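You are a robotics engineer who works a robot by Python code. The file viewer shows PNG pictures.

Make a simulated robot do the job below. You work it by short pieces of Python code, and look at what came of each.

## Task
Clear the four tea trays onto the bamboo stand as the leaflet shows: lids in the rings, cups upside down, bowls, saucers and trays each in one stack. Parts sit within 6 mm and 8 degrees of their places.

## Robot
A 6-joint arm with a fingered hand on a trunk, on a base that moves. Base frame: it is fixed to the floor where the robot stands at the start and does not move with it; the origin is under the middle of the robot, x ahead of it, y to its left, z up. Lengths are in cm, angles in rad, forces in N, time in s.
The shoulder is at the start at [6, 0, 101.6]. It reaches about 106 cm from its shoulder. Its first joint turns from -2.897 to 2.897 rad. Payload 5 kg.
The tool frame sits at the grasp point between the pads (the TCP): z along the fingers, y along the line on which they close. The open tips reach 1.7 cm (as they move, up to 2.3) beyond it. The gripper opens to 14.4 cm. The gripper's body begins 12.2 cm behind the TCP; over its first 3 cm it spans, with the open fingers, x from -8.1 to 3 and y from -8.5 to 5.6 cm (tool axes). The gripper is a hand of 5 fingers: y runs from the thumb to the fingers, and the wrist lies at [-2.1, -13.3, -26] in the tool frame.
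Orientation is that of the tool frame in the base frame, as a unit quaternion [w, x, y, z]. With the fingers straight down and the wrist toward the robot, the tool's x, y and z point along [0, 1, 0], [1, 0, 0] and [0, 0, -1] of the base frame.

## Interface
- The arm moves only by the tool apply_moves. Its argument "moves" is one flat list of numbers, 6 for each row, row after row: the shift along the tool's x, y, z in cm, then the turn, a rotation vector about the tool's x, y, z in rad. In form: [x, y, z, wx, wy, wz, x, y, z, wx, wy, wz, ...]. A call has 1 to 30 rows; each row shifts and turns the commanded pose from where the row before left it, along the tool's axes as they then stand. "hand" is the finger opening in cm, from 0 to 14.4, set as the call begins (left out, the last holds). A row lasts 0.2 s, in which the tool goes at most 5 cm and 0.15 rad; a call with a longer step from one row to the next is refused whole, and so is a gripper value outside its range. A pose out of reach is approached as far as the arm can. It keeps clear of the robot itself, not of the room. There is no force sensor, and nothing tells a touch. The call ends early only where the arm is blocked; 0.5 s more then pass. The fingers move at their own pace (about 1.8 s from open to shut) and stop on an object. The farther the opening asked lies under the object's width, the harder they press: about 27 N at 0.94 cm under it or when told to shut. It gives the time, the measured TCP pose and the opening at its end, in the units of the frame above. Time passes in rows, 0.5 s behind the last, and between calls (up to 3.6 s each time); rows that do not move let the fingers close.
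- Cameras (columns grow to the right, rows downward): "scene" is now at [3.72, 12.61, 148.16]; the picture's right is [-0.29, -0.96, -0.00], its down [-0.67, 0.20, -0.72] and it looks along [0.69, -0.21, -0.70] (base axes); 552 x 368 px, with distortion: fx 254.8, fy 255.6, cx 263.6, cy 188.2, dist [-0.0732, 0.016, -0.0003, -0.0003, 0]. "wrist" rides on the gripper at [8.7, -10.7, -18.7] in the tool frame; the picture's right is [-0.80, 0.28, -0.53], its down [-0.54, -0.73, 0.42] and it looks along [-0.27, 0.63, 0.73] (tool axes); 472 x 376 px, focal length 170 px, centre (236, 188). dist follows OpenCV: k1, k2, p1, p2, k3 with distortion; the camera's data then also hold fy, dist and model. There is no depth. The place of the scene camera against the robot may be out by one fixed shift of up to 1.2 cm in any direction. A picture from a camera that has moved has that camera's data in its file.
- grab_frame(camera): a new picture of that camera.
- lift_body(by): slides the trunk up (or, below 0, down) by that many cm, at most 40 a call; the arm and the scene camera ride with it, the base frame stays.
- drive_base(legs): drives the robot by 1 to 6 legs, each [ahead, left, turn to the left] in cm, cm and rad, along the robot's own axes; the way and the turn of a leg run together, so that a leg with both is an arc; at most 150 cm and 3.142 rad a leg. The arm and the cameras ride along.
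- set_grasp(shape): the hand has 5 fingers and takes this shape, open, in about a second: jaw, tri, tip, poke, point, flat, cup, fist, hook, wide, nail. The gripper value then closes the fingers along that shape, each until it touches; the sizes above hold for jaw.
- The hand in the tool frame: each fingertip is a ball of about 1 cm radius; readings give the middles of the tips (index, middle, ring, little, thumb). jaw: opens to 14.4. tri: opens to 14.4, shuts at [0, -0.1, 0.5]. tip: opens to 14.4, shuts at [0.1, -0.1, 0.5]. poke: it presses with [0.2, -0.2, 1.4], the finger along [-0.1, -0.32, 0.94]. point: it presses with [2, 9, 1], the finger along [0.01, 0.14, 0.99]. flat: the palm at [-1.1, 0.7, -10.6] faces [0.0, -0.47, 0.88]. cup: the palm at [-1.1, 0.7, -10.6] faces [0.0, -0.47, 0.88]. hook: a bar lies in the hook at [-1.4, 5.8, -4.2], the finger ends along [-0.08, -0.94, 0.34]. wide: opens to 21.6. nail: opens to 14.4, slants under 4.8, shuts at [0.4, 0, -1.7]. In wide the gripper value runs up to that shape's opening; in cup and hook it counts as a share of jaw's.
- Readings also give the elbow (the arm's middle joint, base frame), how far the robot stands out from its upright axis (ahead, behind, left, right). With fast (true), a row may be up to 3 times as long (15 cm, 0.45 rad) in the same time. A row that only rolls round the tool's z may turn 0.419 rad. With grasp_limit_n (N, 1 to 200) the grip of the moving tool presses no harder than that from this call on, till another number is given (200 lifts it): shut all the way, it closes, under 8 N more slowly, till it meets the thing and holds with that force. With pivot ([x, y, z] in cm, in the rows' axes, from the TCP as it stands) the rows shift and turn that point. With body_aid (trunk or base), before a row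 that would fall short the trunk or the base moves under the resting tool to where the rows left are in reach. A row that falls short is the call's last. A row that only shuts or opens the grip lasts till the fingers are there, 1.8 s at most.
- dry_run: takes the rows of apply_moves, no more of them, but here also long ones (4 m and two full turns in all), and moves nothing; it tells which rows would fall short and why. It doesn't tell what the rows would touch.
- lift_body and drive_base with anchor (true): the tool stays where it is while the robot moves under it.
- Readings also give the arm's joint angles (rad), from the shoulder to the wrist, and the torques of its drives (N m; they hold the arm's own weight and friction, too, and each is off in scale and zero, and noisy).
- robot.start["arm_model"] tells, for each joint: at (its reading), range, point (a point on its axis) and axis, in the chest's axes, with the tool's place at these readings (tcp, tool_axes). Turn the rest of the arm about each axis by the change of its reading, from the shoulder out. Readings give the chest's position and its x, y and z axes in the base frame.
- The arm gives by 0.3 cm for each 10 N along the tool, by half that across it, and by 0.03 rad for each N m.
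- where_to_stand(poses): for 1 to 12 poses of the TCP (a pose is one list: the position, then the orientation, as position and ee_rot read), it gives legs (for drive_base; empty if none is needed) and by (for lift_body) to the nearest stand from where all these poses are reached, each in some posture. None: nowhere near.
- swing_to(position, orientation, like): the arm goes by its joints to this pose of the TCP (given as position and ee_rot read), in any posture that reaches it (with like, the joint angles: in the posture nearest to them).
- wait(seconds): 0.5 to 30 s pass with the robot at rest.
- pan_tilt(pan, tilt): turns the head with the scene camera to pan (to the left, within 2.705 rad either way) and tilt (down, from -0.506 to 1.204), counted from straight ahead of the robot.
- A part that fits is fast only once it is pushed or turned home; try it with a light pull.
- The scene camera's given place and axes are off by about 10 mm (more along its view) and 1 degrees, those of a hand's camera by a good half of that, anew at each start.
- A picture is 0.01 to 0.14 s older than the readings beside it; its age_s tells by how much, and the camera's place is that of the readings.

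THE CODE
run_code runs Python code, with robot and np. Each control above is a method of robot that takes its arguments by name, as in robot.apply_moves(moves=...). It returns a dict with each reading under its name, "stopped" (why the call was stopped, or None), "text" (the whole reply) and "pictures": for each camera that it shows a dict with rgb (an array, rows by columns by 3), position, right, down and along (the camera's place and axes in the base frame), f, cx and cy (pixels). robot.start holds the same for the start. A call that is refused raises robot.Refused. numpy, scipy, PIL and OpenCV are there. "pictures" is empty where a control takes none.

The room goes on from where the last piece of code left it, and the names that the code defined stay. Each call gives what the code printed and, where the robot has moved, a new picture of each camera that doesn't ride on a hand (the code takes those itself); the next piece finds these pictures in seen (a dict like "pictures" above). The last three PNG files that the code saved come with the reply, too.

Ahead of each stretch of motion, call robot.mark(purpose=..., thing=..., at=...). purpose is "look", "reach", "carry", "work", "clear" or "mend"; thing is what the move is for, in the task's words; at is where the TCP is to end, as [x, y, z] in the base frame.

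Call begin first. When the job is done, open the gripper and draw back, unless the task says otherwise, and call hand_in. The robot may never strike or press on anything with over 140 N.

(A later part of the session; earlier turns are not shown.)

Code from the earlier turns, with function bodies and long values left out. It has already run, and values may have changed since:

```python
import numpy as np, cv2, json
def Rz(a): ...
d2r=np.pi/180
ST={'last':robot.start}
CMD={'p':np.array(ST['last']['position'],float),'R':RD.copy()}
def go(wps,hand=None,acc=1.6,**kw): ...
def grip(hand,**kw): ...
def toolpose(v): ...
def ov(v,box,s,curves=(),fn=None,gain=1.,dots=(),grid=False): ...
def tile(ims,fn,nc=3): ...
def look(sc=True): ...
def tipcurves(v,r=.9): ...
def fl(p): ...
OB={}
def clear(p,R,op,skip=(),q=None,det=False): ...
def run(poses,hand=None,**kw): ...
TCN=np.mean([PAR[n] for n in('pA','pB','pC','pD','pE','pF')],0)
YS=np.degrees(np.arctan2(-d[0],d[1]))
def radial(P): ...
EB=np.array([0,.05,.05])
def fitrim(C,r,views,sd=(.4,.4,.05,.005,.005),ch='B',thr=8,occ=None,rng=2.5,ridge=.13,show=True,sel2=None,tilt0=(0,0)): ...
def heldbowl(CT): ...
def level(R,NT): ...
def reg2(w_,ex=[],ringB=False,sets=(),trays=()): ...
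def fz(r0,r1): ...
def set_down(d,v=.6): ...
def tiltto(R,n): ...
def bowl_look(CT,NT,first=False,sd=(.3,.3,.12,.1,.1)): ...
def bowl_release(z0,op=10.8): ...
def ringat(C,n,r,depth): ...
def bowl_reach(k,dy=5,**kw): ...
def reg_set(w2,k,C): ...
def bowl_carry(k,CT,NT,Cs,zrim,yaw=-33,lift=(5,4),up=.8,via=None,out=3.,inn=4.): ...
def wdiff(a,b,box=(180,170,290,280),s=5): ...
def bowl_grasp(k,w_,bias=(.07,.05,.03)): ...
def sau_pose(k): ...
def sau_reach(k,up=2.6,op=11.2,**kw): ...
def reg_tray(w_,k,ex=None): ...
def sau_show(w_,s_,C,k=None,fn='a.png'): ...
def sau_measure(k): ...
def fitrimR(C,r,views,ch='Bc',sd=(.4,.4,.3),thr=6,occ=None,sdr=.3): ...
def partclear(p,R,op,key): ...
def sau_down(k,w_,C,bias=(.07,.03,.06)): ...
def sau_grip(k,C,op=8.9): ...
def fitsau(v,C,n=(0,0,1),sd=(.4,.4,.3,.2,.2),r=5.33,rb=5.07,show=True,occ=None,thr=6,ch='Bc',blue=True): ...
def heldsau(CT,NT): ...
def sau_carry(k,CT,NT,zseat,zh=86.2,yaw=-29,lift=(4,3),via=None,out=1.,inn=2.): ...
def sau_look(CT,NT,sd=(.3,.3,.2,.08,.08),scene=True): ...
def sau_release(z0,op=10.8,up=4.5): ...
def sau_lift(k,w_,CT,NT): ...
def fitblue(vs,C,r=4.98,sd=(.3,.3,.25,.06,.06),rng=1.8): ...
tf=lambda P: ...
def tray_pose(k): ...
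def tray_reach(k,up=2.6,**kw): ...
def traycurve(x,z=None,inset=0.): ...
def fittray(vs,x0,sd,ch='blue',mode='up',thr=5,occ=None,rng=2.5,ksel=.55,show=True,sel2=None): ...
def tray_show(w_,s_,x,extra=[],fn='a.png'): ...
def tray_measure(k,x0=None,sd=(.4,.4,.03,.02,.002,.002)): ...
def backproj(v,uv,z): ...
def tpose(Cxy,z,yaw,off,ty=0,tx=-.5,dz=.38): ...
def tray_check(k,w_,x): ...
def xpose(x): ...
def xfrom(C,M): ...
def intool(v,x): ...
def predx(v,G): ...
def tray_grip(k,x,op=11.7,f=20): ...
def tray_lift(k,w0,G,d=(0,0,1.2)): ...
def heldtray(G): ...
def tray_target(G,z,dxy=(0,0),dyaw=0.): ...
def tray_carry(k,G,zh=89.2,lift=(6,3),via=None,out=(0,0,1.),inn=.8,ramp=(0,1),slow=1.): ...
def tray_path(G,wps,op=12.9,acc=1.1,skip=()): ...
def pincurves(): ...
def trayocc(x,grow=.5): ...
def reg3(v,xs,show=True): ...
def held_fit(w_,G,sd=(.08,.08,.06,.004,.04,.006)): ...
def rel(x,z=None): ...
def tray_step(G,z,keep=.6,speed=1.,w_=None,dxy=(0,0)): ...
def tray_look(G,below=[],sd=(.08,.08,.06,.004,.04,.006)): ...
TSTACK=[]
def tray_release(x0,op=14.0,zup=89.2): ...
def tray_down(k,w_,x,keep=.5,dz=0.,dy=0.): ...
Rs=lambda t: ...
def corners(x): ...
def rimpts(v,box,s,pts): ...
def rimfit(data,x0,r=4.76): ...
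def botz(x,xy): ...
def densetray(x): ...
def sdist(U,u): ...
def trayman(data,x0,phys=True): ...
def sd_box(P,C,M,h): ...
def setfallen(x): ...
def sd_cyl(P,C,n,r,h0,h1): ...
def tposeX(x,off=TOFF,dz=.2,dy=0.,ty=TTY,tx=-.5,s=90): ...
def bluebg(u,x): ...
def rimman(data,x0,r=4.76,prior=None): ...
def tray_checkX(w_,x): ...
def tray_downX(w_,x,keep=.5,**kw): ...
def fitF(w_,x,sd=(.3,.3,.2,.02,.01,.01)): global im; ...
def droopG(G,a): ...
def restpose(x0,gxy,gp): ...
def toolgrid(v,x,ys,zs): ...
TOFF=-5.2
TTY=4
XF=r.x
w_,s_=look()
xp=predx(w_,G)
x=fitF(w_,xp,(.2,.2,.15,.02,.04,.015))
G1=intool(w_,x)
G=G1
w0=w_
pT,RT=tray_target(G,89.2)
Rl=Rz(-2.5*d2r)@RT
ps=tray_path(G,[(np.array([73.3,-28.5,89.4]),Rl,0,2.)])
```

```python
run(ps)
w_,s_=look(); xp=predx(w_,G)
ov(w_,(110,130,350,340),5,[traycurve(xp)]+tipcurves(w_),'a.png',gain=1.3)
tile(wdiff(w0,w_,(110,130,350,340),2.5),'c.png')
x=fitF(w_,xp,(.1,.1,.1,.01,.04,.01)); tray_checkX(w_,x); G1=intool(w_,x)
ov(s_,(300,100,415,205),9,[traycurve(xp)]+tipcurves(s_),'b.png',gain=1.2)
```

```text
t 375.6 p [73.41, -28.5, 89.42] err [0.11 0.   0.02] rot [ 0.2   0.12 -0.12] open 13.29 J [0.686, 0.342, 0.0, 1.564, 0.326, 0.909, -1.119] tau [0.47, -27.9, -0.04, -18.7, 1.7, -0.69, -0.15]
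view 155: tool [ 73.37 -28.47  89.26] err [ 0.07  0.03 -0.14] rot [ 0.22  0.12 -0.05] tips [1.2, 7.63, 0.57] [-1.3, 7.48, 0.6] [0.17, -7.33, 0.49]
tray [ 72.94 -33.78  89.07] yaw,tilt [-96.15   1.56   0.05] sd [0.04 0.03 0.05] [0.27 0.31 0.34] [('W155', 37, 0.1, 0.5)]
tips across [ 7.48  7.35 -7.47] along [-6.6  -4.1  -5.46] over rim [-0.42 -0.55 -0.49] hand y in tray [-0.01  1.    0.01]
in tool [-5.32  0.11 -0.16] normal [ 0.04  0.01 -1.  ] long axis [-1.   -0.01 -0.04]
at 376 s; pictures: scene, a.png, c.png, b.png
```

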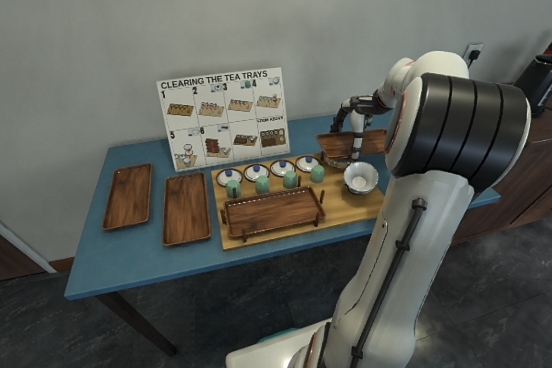

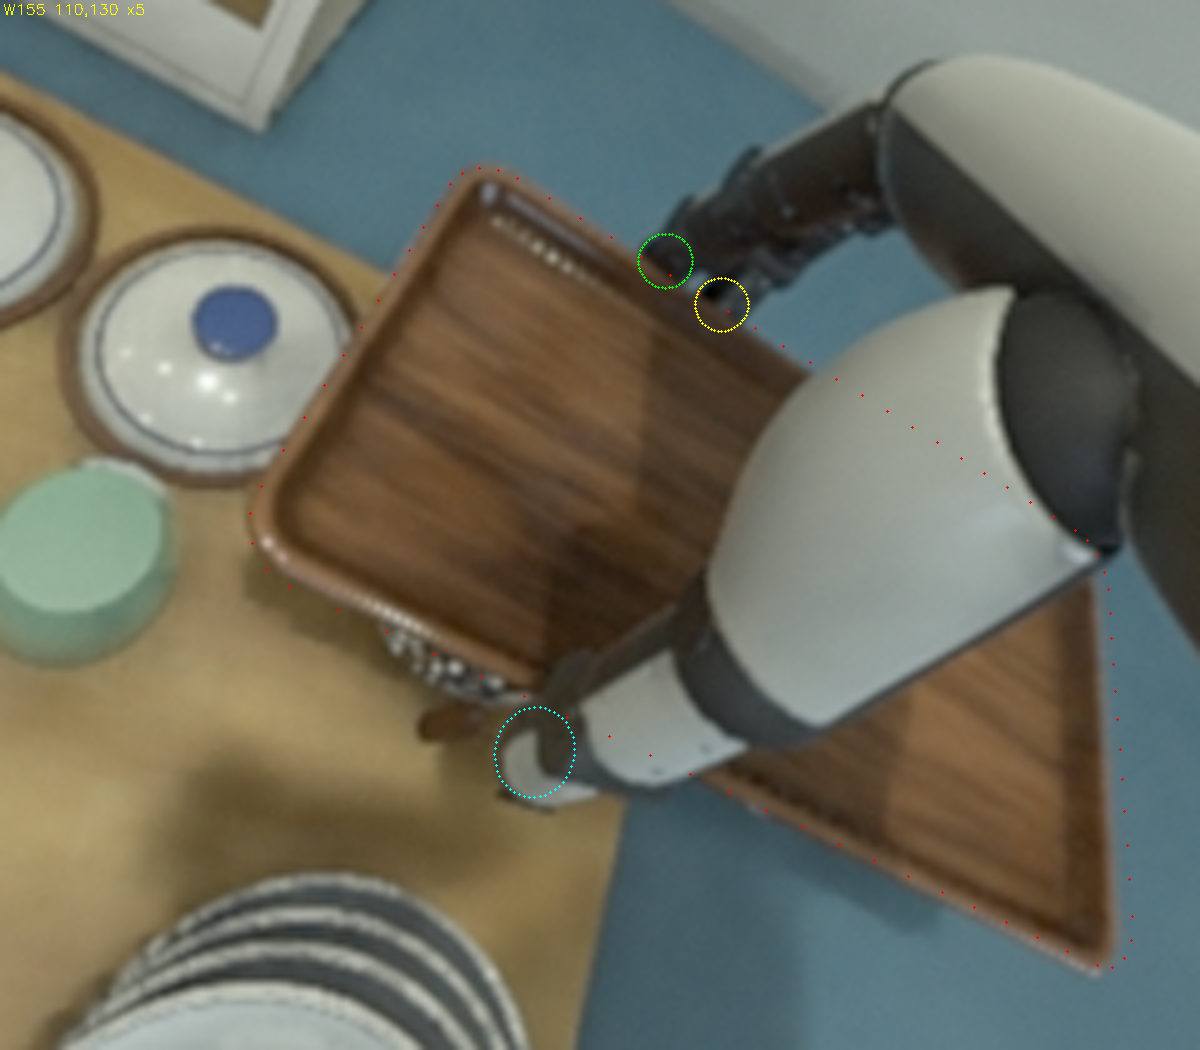

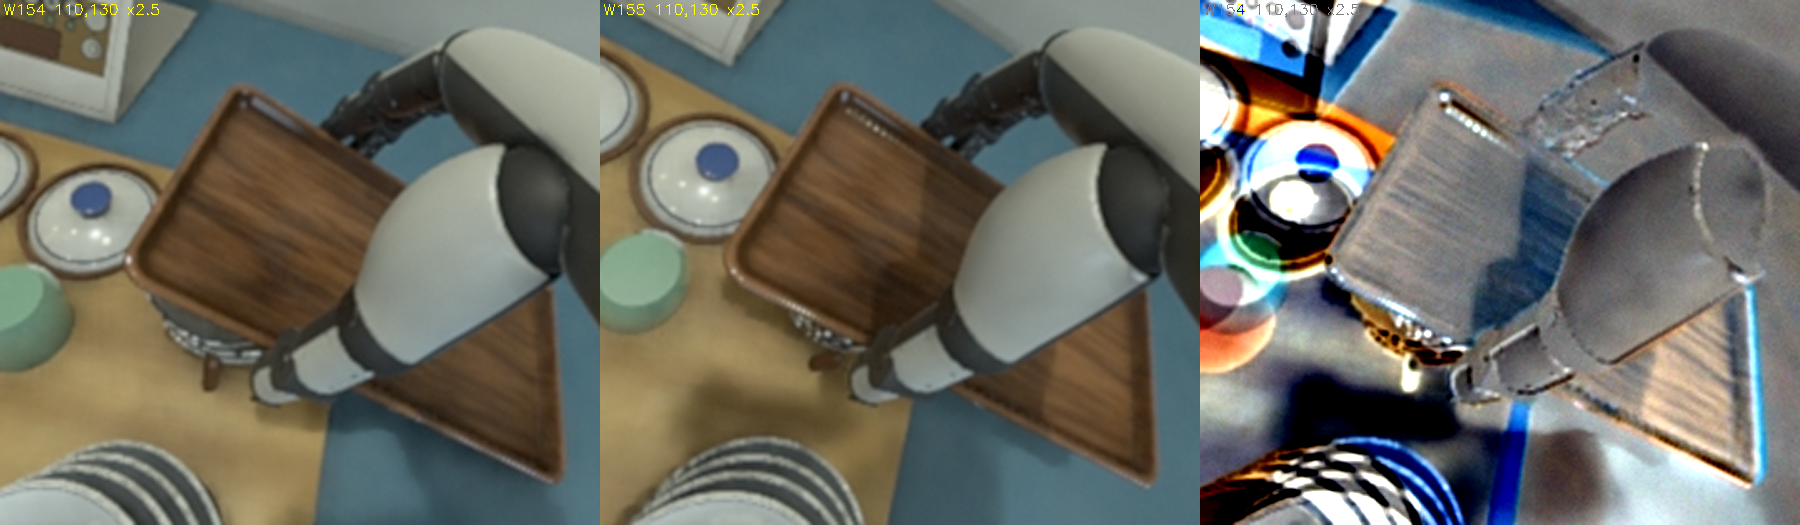

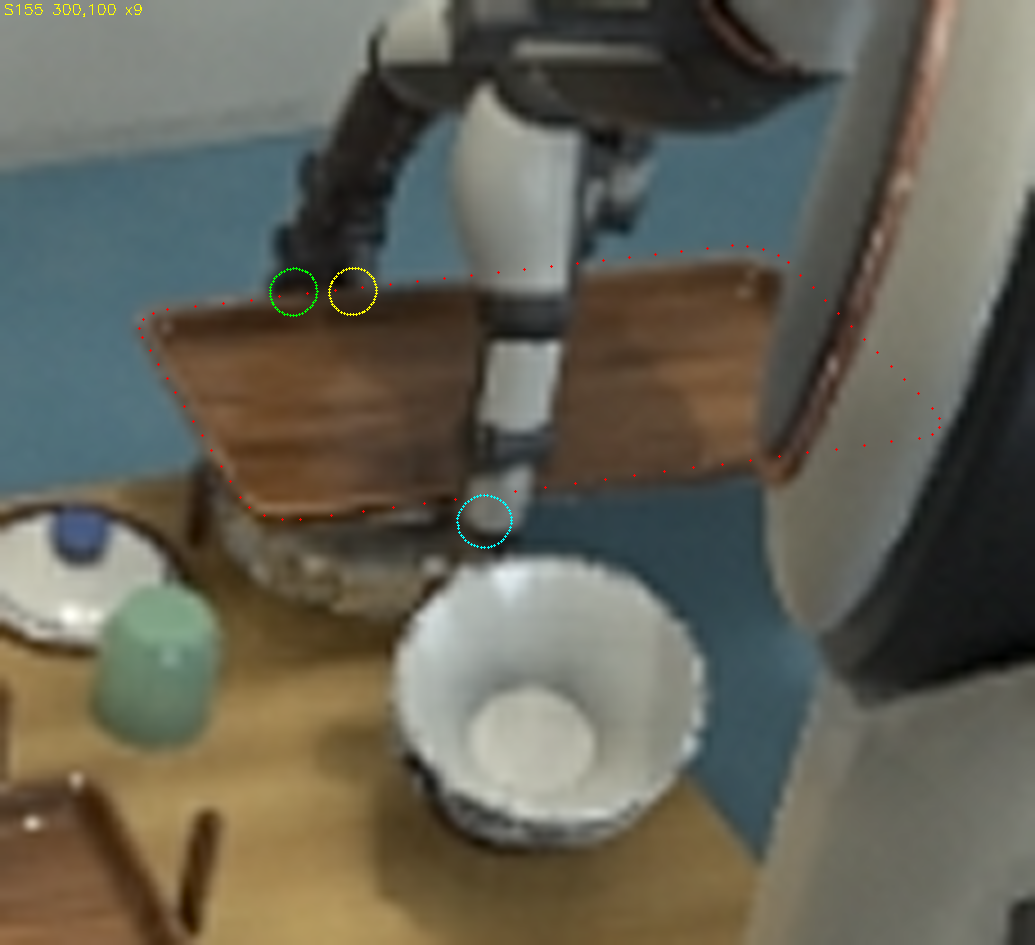

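```python
G=G1; w0=w_
Gp=droopG(G,-1.0)
print(Gp[1][:,2])
pT,RT=tray_target(Gp,89.9); print(pT)
ps=tray_path(Gp,[(np.array([73.,-20,90.4]),RT,4,4.4),(np.array([72.,4.5,90.4]),RT,7,4.4),(pT-EB,RT,0,4.)])
```

```text
[ 0.06  0.01 -1.  ]
[58.66  6.73 89.95]
 rows 14 ik 0.0 dq [0.1  0.11 0.1  0.09 0.05 0.17] J4max 2.38 J6 0.59 0.91 J7 -1.12 -0.16 
    clear [(1.69, 'stackL', 'thumbtip', 1), (1.99, 'pD', 'thumbtip', 5), (2.82, 'pcup2', 'middletip', 11), (3.11, 'pC', 'indextip', 13)] held 
   held [((1.4, 12), 'pC'), ((1.4, 12), 'pD'), ((1.8, 10), 'pE'), ((2.0, 13), 'pA'), ((2.0, 13), 'pB'), ((2.0, 13), 'pF'), ((2.3, 1), 'pcup4')]
   [[73.3, -27.7, 89.5], [73.2, -25.8, 89.7], [73.1, -22.8, 90.1], [72.9, -18.8, 90.3], [72.8, -14.4, 90.4], [72.6, -10.0, 90.4], [72.4, -5.7, 90.4], [72.2, -1.3, 90.4], [70.7, 2.6, 90.3], [67.6, 5.0, 90.2], [63.9, 5.8, 90.1], [61.1, 6.3, 90.0], [59.3, 6.6, 89.9], [58.7, 6.7, 89.9]]
   every row is in reach
at 376 s; pictures: scene
```

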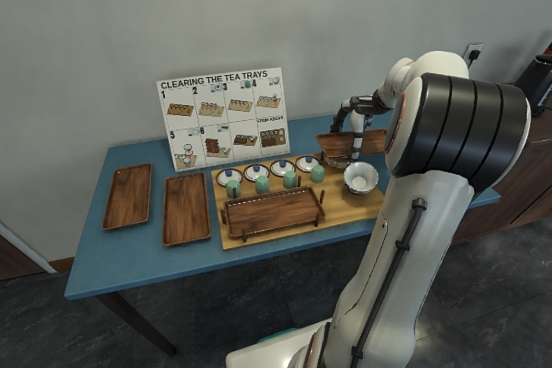

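```python
Gp=droopG(G,1.2); print(Gp[1][:,2])
pT,RT=tray_target(Gp,89.7)
ps=tray_path(Gp,[(np.array([73.3,-20,90.3]),RT,4,4.4),(np.array([72.,4.5,90.3]),RT,7,4.4),(pT-EB,RT,0,4.)])
run(ps,grasp_limit_n=23)
w_,s_=look(); xp=predx(w_,G); reg3(w_,[xp,TSTACK[-1][1]]); reg3(s_,[xp,TSTACK[-1][1]])
xp=predx(w_,G)
ov(w_,(60,90,360,376),4,[traycurve(xp),pincurves()]+tipcurves(w_),'a.png',gain=1.3)
tile(wdiff(w0,w_,(110,130,350,340),2.5),'c.png')
ov(s_,(200,110,415,260),6,[traycurve(xp)]+tipcurves(s_),'b.png',gain=1.2)
```

```text
[ 0.02  0.01 -1.  ]
 rows 14 ik 0.0 dq [0.1  0.11 0.1  0.1  0.05 0.17] J4max 2.38 J6 0.59 0.91 J7 -1.12 -0.07 
    clear [(1.74, 'stackL', 'thumbtip', 1), (1.88, 'pD', 'thumbtip', 5), (2.69, 'pcup2', 'middletip', 11), (2.96, 'pC', 'indextip', 13)] held 
   held [((1.3, 11), 'pC'), ((1.3, 11), 'pD'), ((1.7, 10), 'pE'), ((1.9, 12), 'pB'), ((1.9, 13), 'pA'), ((1.9, 13), 'pF'), ((2.4, 11), 'pcup1')]
   [[73.3, -27.7, 89.5], [73.3, -25.8, 89.7], [73.3, -22.8, 90.0], [73.2, -18.7, 90.3], [73.0, -14.4, 90.3], [72.8, -10.0, 90.3], [72.5, -5.7, 90.3], [72.3, -1.3, 90.3], [70.7, 2.6, 90.2], [67.6, 5.0, 90.1], [63.9, 5.8, 89.9], [61.1, 6.3, 89.8], [59.3, 6.6, 89.7], [58.7, 6.7, 89.7]]
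   every row is in reach
t 379.5 p [58.49, 6.53, 89.76] err [-0.17 -0.16  0.06] rot [ 0.3   0.03 -0.09] open 13.26 J [-0.003, -0.435, 0.0, 2.374, -0.192, 0.639, -0.082] tau [-0.14, -9.12, 0.07, -19.39, -0.12, -2.13, -0.05]
view 156: tool [58.47  6.44 89.72] err [-0.2  -0.26  0.02] rot [ 0.19 -0.02  0.02] tips [1.2, 7.63, 0.57] [-1.3, 7.48, 0.6] [0.0, -7.3, 0.52]
W156 reg [-0.03 -0.01  0.02] [-0.06  0.03  0.07] [('pB', 3, -3.0, 3.0), ('eFR', 13, 0.4, 1.7), ('eBR', 11, -0.3, 0.5), ('eBL', 60, -0.3, 0.5), ('eFL', 52, -0.0, 0.5)]
S156 reg [-0.    0.04 -0.  ] [-0.04  0.02  0.02] [('pB', 8, -1.5, 1.5), ('eBL', 43, -0.8, 0.8), ('eFL', 43, 0.1, 1.0)]
at 379 s; pictures: scene, a.png, c.png, b.png
```

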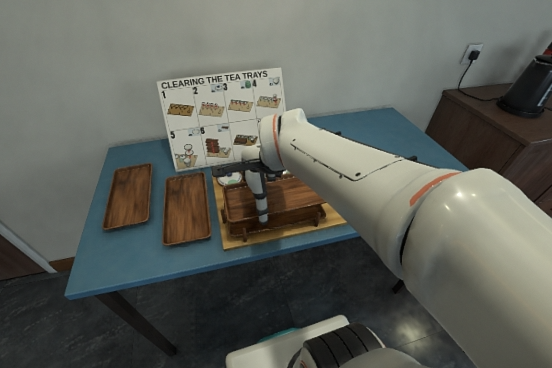

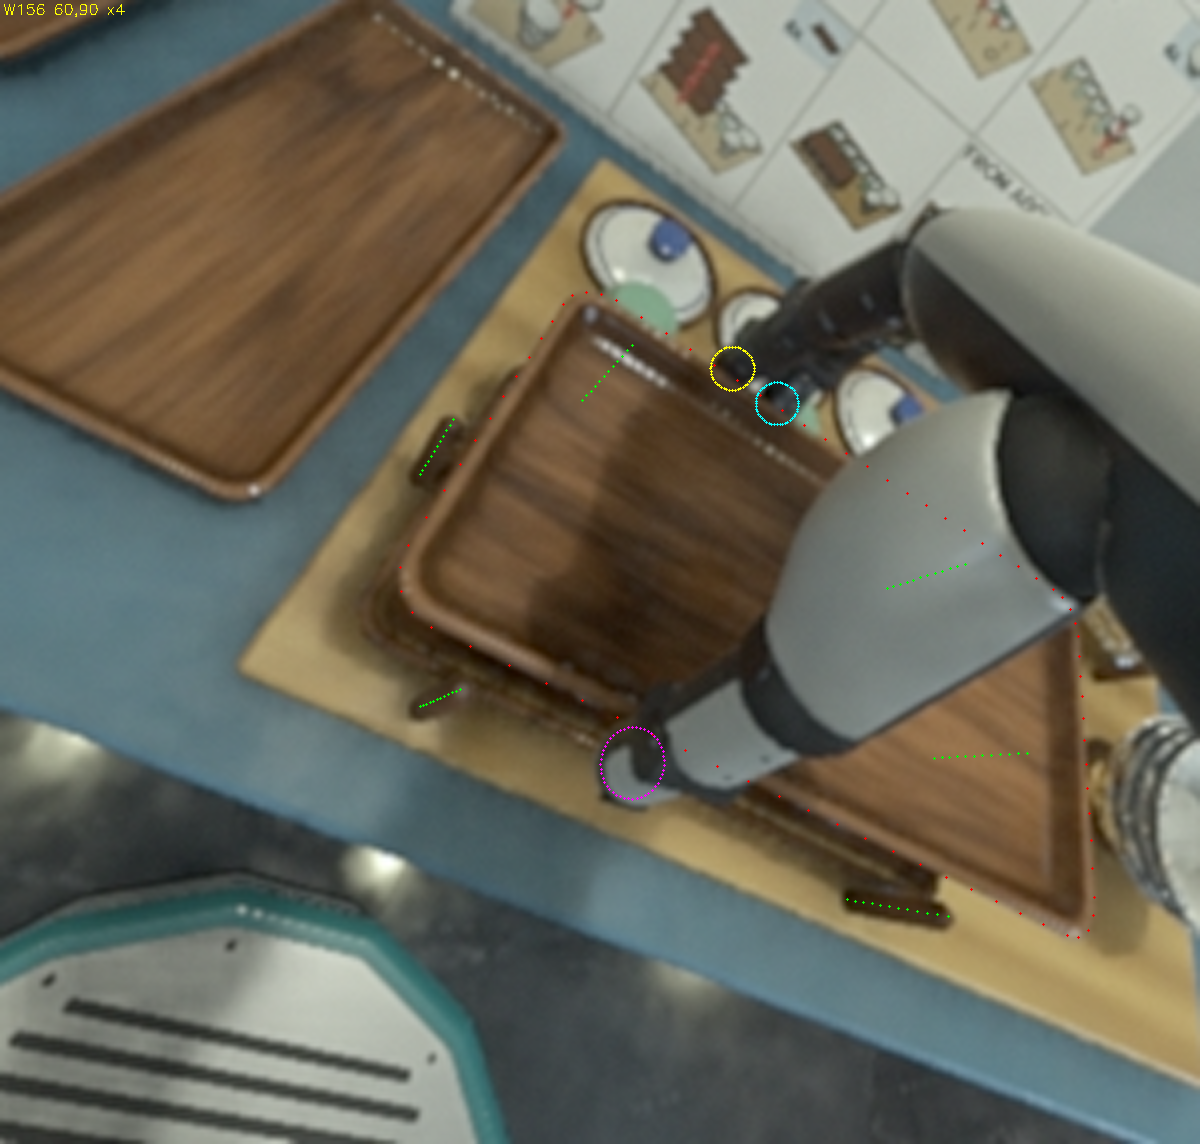

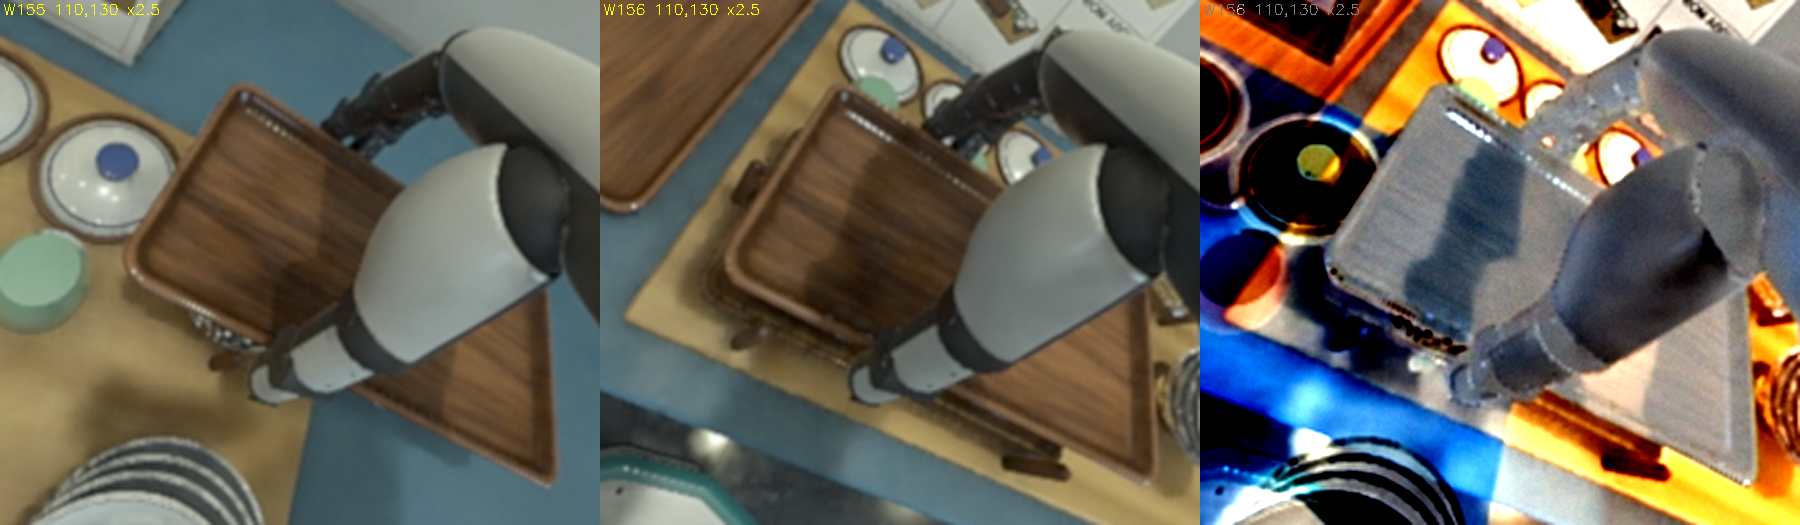

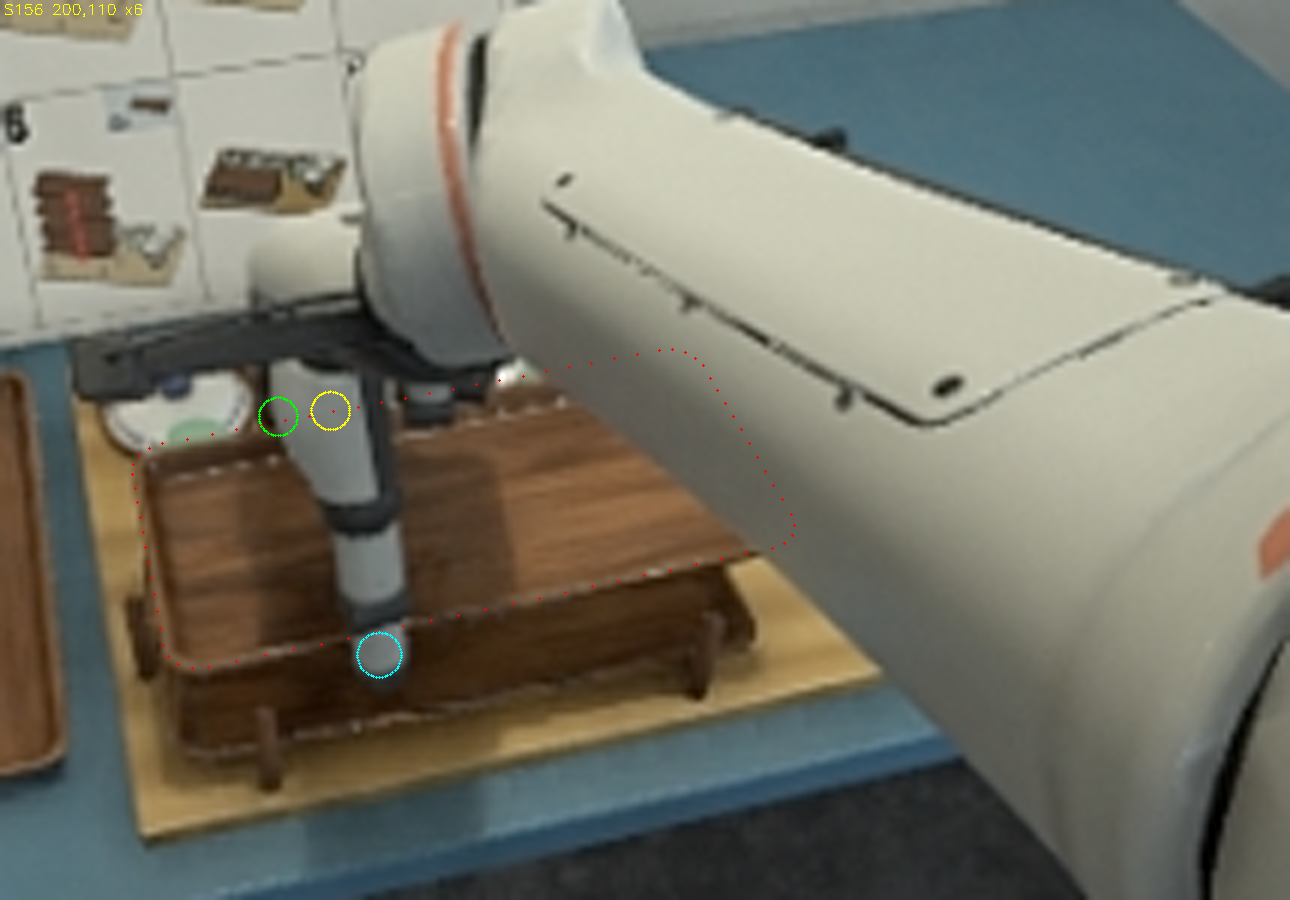

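```python
rel(predx(w_,G)); w0=w_
tray_step(G,87.3,keep=.7,w_=w_)
w_,s_=look(); xp=predx(w_,G); reg3(w_,[xp,TSTACK[-1][1]]); reg3(s_,[xp,TSTACK[-1][1]]); xp=predx(w_,G); rel(xp); print(toolpose(w_)[0]-CMD['p'])
ov(w_,(110,130,360,350),5.5,[traycurve(xp),pincurves()]+tipcurves(w_),'a.png',gain=1.4)
tile(wdiff(w0,w_,(110,130,350,340),2.5),'c.png')
ov(s_,(205,160,345,255),9,[traycurve(xp),pincurves()]+tipcurves(s_),'b.png',gain=1.3)
```

```text
off (stand axes) [-0.19 -0.3 ] z 89.73 yaw -0.08 lean [-0.    1.01] gaps {'pA': 0.15, 'pB': 0.56, 'pC': 0.42, 'pD': 0.52, 'pE': -0.02, 'pF': 0.09}
t 380.6 p [58.79, 6.82, 87.28] err [-0.01 -0.09 -0.07] rot [-0.28 -0.1   0.01] open 13.26 J [-0.005, -0.401, 0.0, 2.412, -0.157, 0.552, -0.061] tau [0.64, -9.9, -0.03, -18.91, 0.08, -2.31, -0.13]
view 157: tool [58.75  6.84 87.26] err [-0.05 -0.07 -0.1 ] rot [-0.2  -0.08 -0.19] tips [1.2, 7.63, 0.57] [-1.27, 7.45, 0.67] [0.0, -7.3, 0.52]
W157 reg [0.05 0.01 0.01] [-0.01  0.03 -0.03] [('eFR', 8, 0.3, 0.3), ('eBR', 9, -0.3, 0.5), ('eBL', 60, -0.1, 0.3), ('eFL', 53, -0.0, 0.4)]
S157 reg [ 0.04  0.04 -0.  ] [-0.04  0.04  0.01] [('eBL', 35, -0.1, 0.2), ('eFL', 40, 0.1, 0.9)]
off (stand axes) [0.08 0.05] z 87.26 yaw -0.13 lean [-0.08  0.37] gaps {'pA': 0.43, 'pB': 0.21, 'pC': 0.14, 'pD': 0.26, 'pE': 0.33, 'pF': 0.35}
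[-0.05 -0.13 -0.08]
at 381 s; pictures: scene, a.png, c.png, b.png
```

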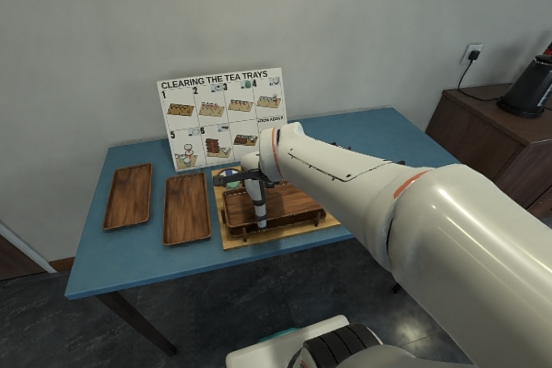

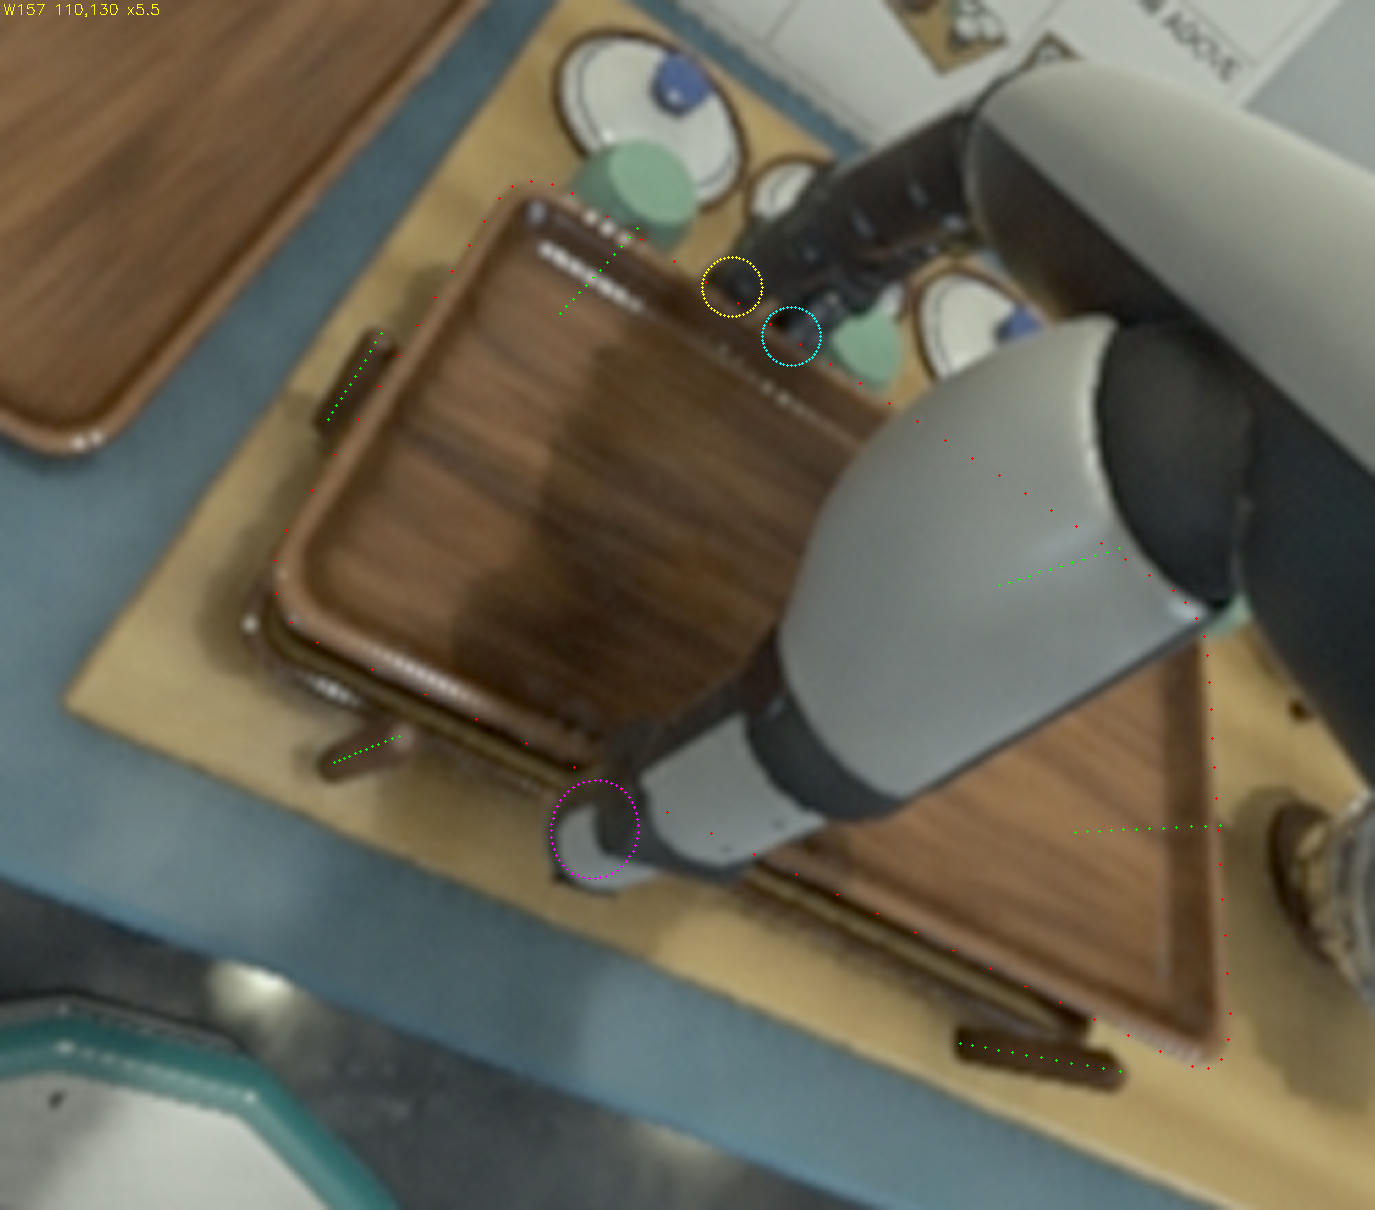

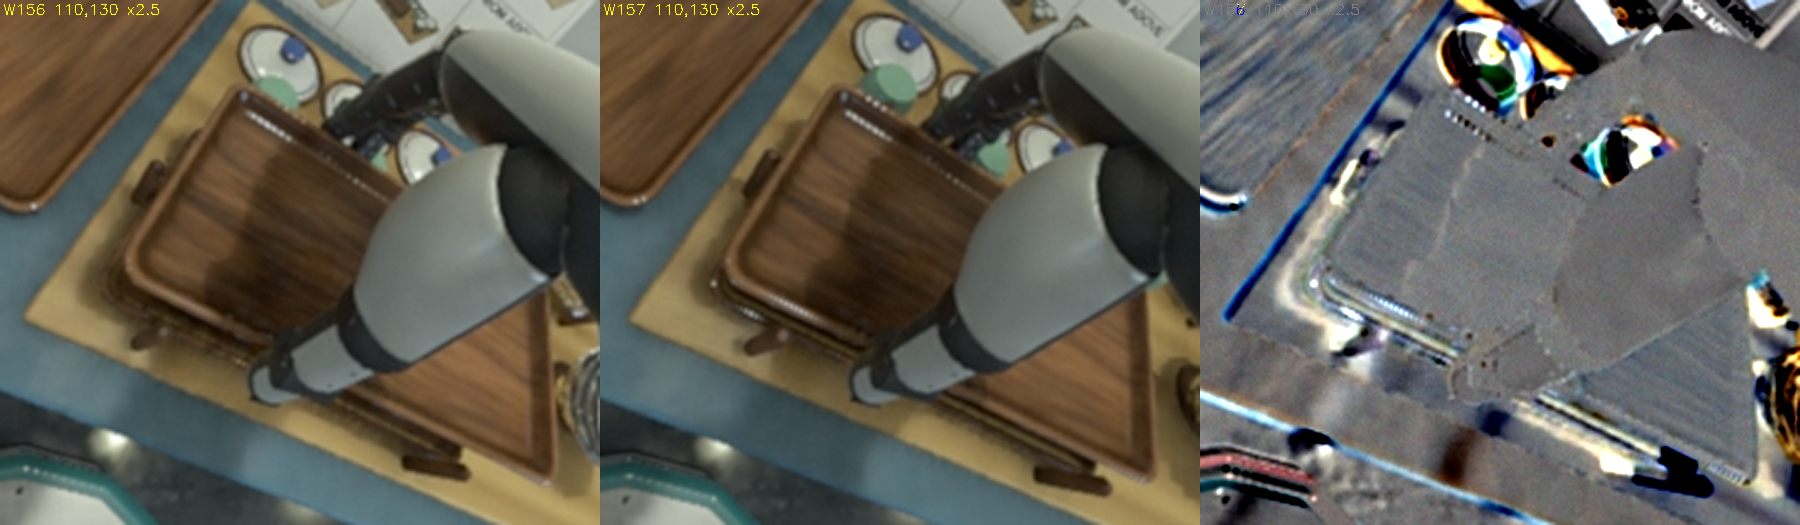

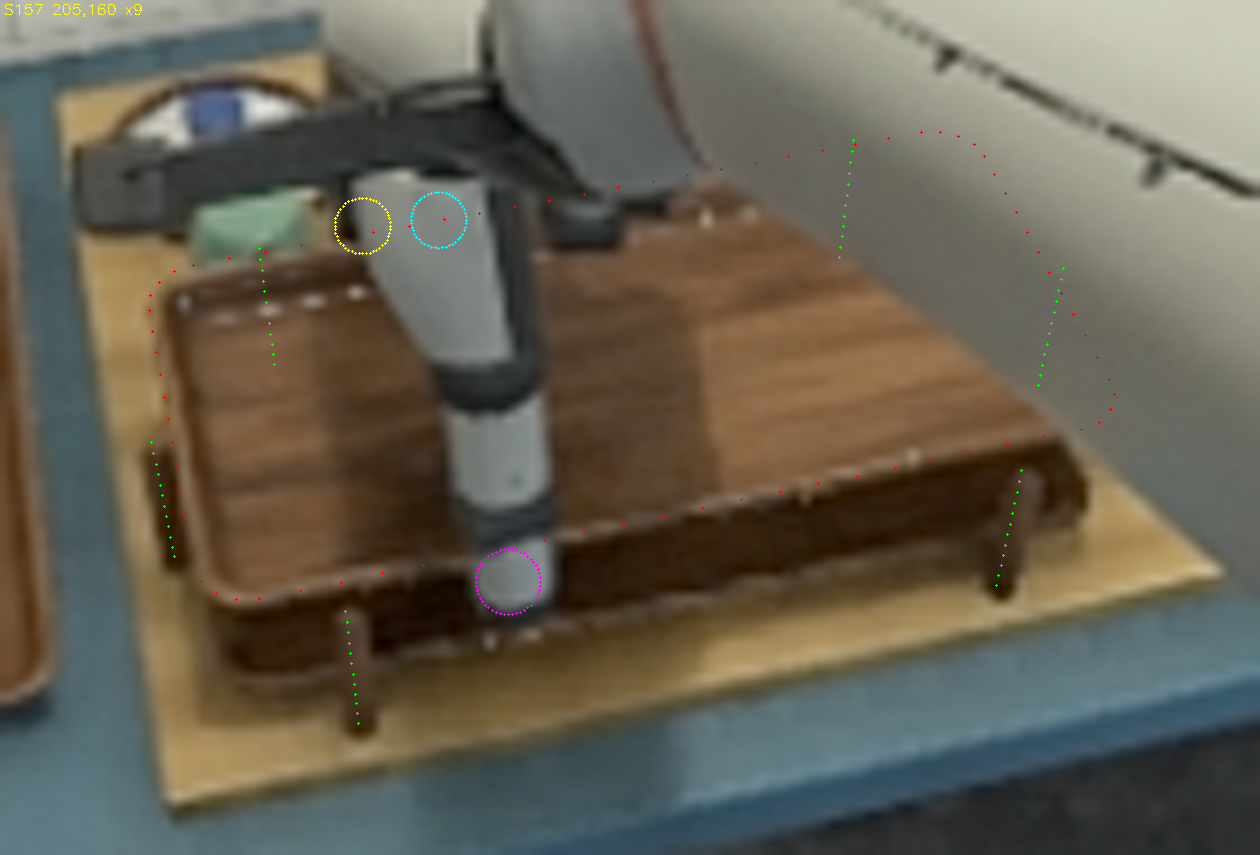

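```python
w0=w_
tray_step(G,84.55,keep=.6,w_=w_,dxy=(-.04,0))
w_,s_=look(); xp=predx(w_,G); reg3(w_,[xp,TSTACK[-1][1]]); reg3(s_,[xp,TSTACK[-1][1]]); xp=predx(w_,G); rel(xp); print(toolpose(w_)[0]-CMD['p'])
print(clear(*toolpose(w_),13.,det=True))
ov(w_,(110,130,360,350),5.5,[traycurve(xp),traycurve(TSTACK[0][1])]+tipcurves(w_),'a.png',gain=1.4)
tile(wdiff(w0,w_,(110,130,350,340),2.5),'c.png')
ov(s_,(205,160,345,255),9,[traycurve(xp),traycurve(TSTACK[0][1])]+tipcurves(s_),'b.png',gain=1.3)
```

```text
t 381.6 p [58.51, 6.62, 84.76] err [-0.14 -0.19  0.12] rot [ 0.   -0.22 -0.21] open 13.26 J [0.01, -0.375, 0.0, 2.463, -0.087, 0.461, -0.086] tau [0.09, -10.52, 0.08, -18.11, 0.03, -2.03, -0.07]
view 158: tool [58.44  6.64 84.67] err [-0.21 -0.17  0.03] rot [ 0.2  -0.18 -0.18] tips [1.2, 7.63, 0.57] [-1.27, 7.45, 0.67] [-0.09, -7.24, 0.48]
W158 reg [-0.   -0.02  0.05] [-0.01  0.03  0.01] [('pB', 6, -1.8, 2.0), ('eBR', 10, 0.0, 0.4), ('eBL', 60, -0.5, 0.6), ('eFL', 53, -0.1, 0.4)]
S158 reg [ 0.01  0.03 -0.01] [-0.02  0.02  0.01] [('pB', 7, -0.9, 0.9), ('eBR', 9, 0.5, 0.7), ('eBL', 41, -0.6, 0.6), ('eFL', 38, 0.2, 0.9)]
off (stand axes) [-0.18 -0.12] z 84.57 yaw -0.1 lean [-0.12 -0.33] gaps {'pA': 0.17, 'pB': 0.38, 'pC': 0.4, 'pD': 0.51, 'pE': 0.16, 'pF': 0.1}
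[-0.16 -0.19  0.  ]
[(0.26, 'stackT', 'middletip'), (0.76, 'pcup2', 'middletip'), (1.61, 'pcup1', 'indextip')]
at 382 s; pictures: scene, a.png, c.png, b.png
```

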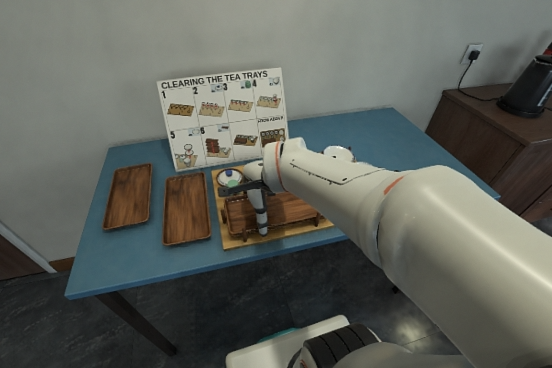

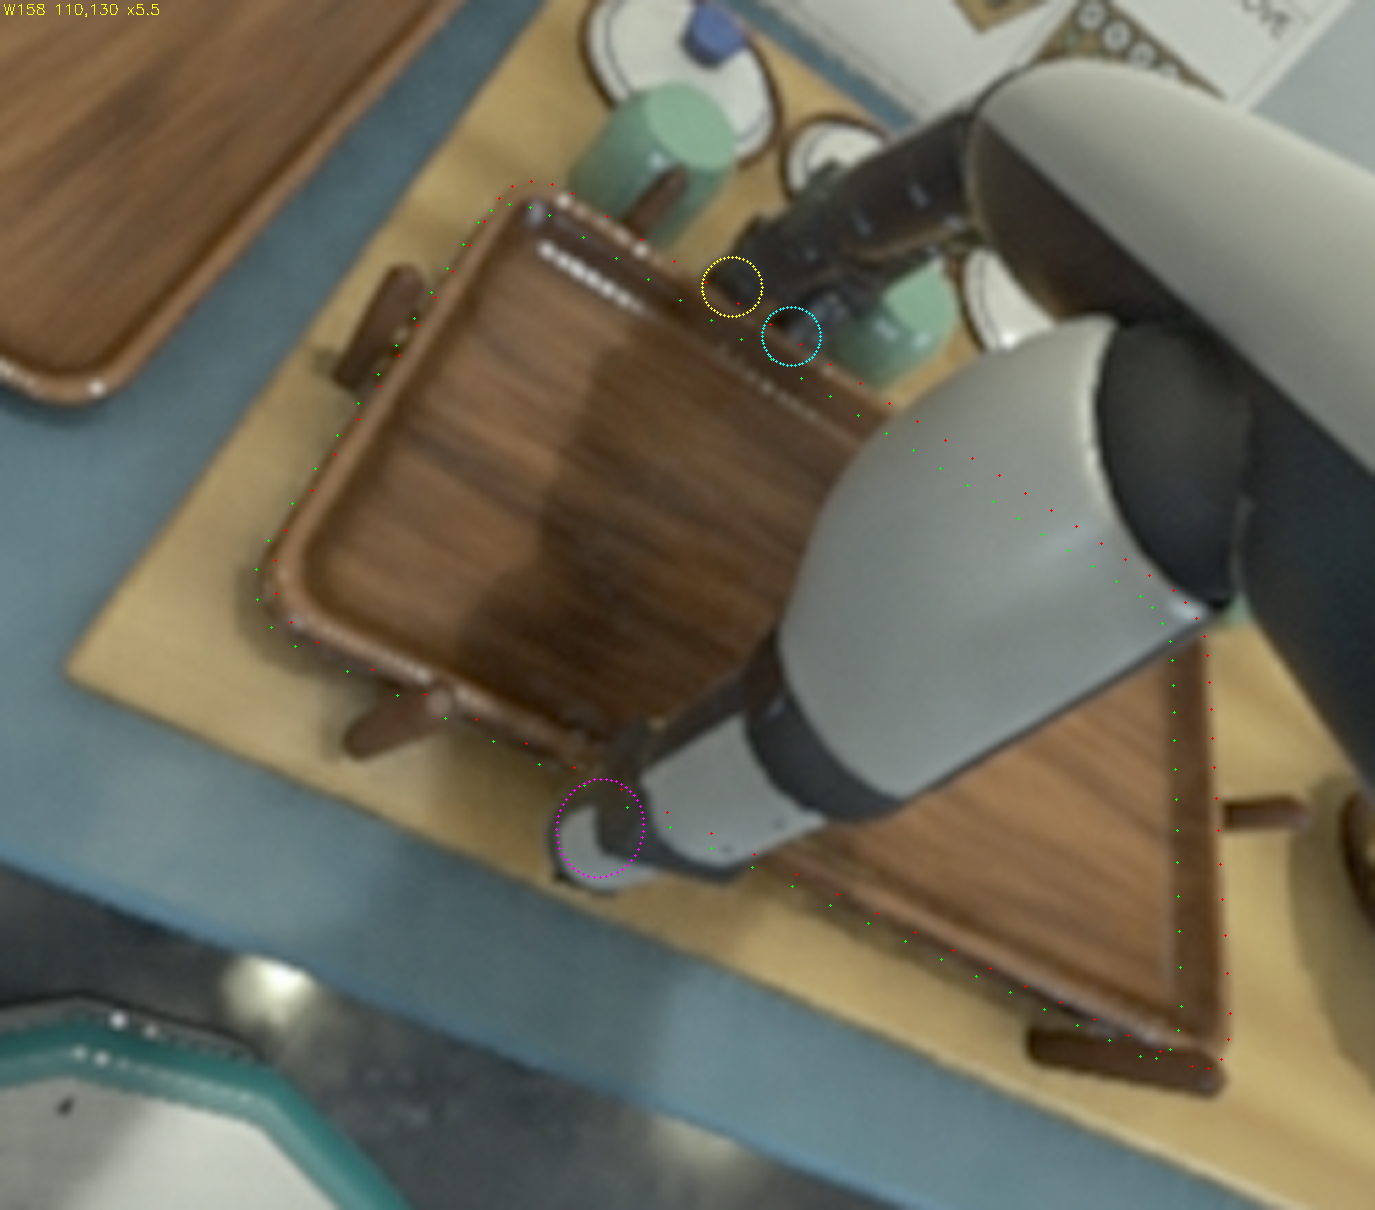

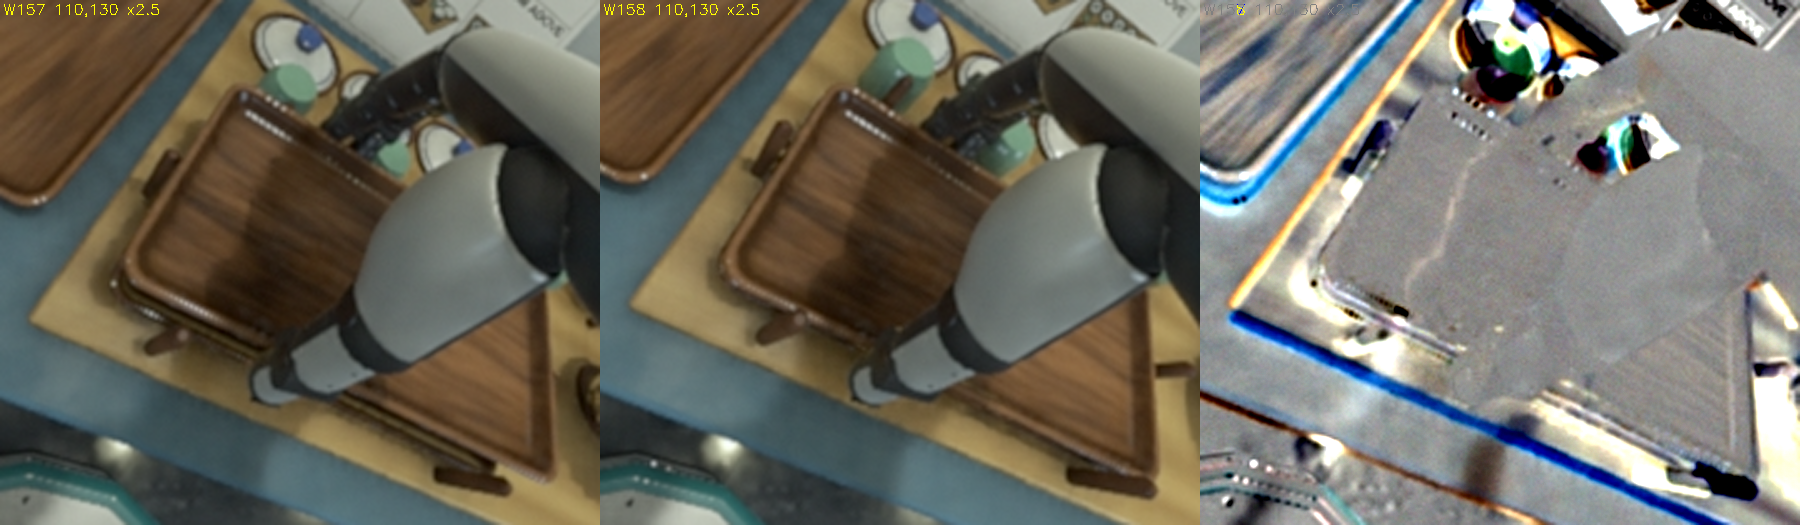

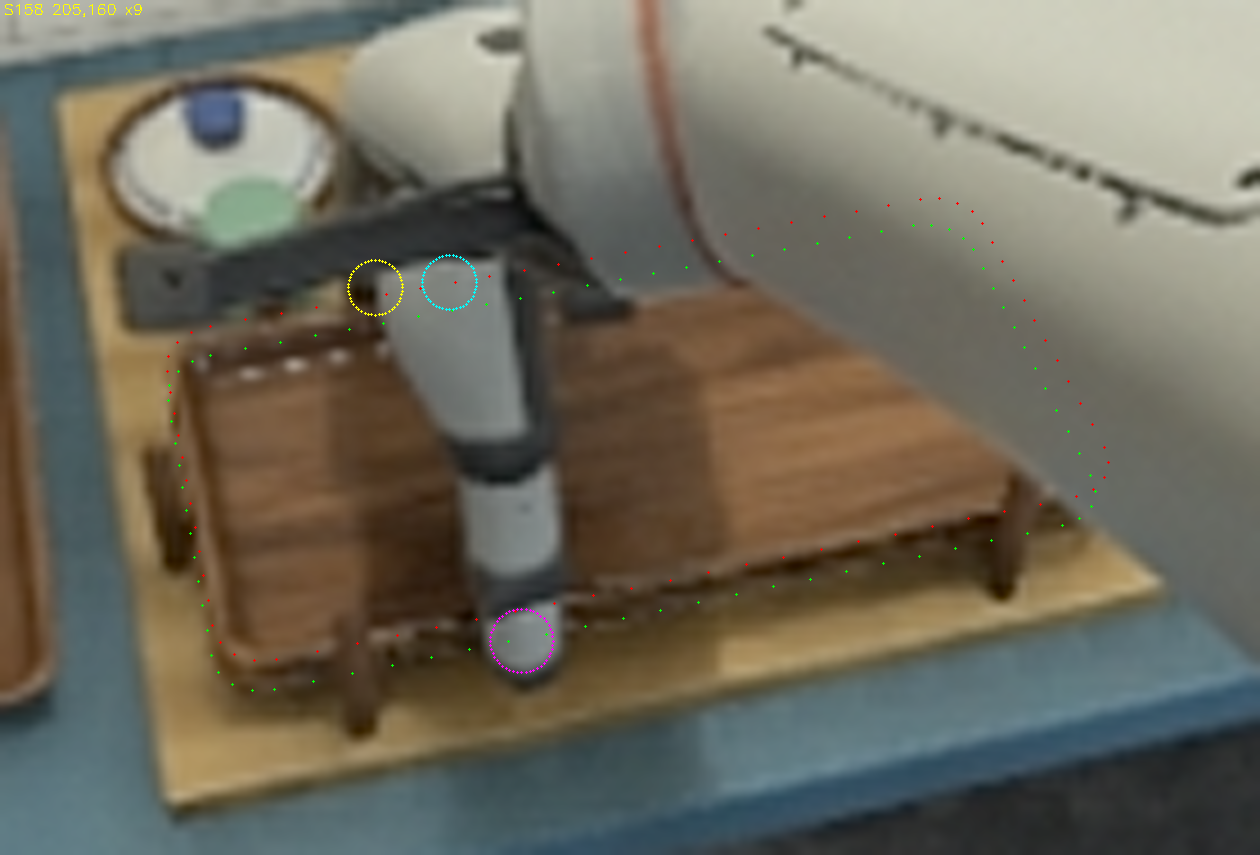

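```python
w0=w_
go([(CMD['p']+[.08,.06,-.55],None,0,.4)])
w_,s_=look(); xp=predx(w_,G); reg3(w_,[xp,TSTACK[-1][1]],show=False); reg3(s_,[xp,TSTACK[-1][1]],show=False); xp=predx(w_,G); rel(xp); print(toolpose(w_)[0]-CMD['p'])
print(clear(*toolpose(w_),13.,det=True),clear(*toolpose(w_),14.,skip=('stackT',),det=True))
tile(wdiff(w0,w_,(110,130,350,340),2.5),'c.png')
ov(s_,(205,160,345,255),9,[traycurve(xp),traycurve(TSTACK[0][1])]+tipcurves(s_),'b.png',gain=1.3)
```

```text
t 382.3 p [58.62, 6.57, 84.57] err [-0.11 -0.3   0.48] rot [ 0.09 -0.14 -0.29] open 13.22 J [0.009, -0.367, 0.0, 2.461, -0.093, 0.454, -0.073] tau [-0.76, -6.23, -0.1, -13.95, -0.06, -1.56, -0.18]
view 159: tool [58.56  6.72 84.48] err [-0.17 -0.15  0.39] rot [ 0.02 -0.09 -0.29] tips [1.2, 7.51, 0.65] [-1.18, 7.39, 0.6] [-0.11, -7.39, 0.51]
off (stand axes) [-0.05 -0.06] z 84.44 yaw -0.2 lean [-0.07 -0.13] gaps {'pA': 0.31, 'pB': 0.32, 'pC': 0.26, 'pD': 0.4, 'pE': 0.22, 'pF': 0.21}
[-0.11 -0.19  0.4 ]
[(0.19, 'stackT', 'middletip'), (0.69, 'pcup2', 'middletip'), (1.46, 'pcup1', 'indextip')] [(0.43, 'pcup2', 'middletip'), (1.19, 'pcup1', 'indextip'), (1.56, 'stand', 'thumbtip')]
at 382 s; pictures: scene, c.png, b.png
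```

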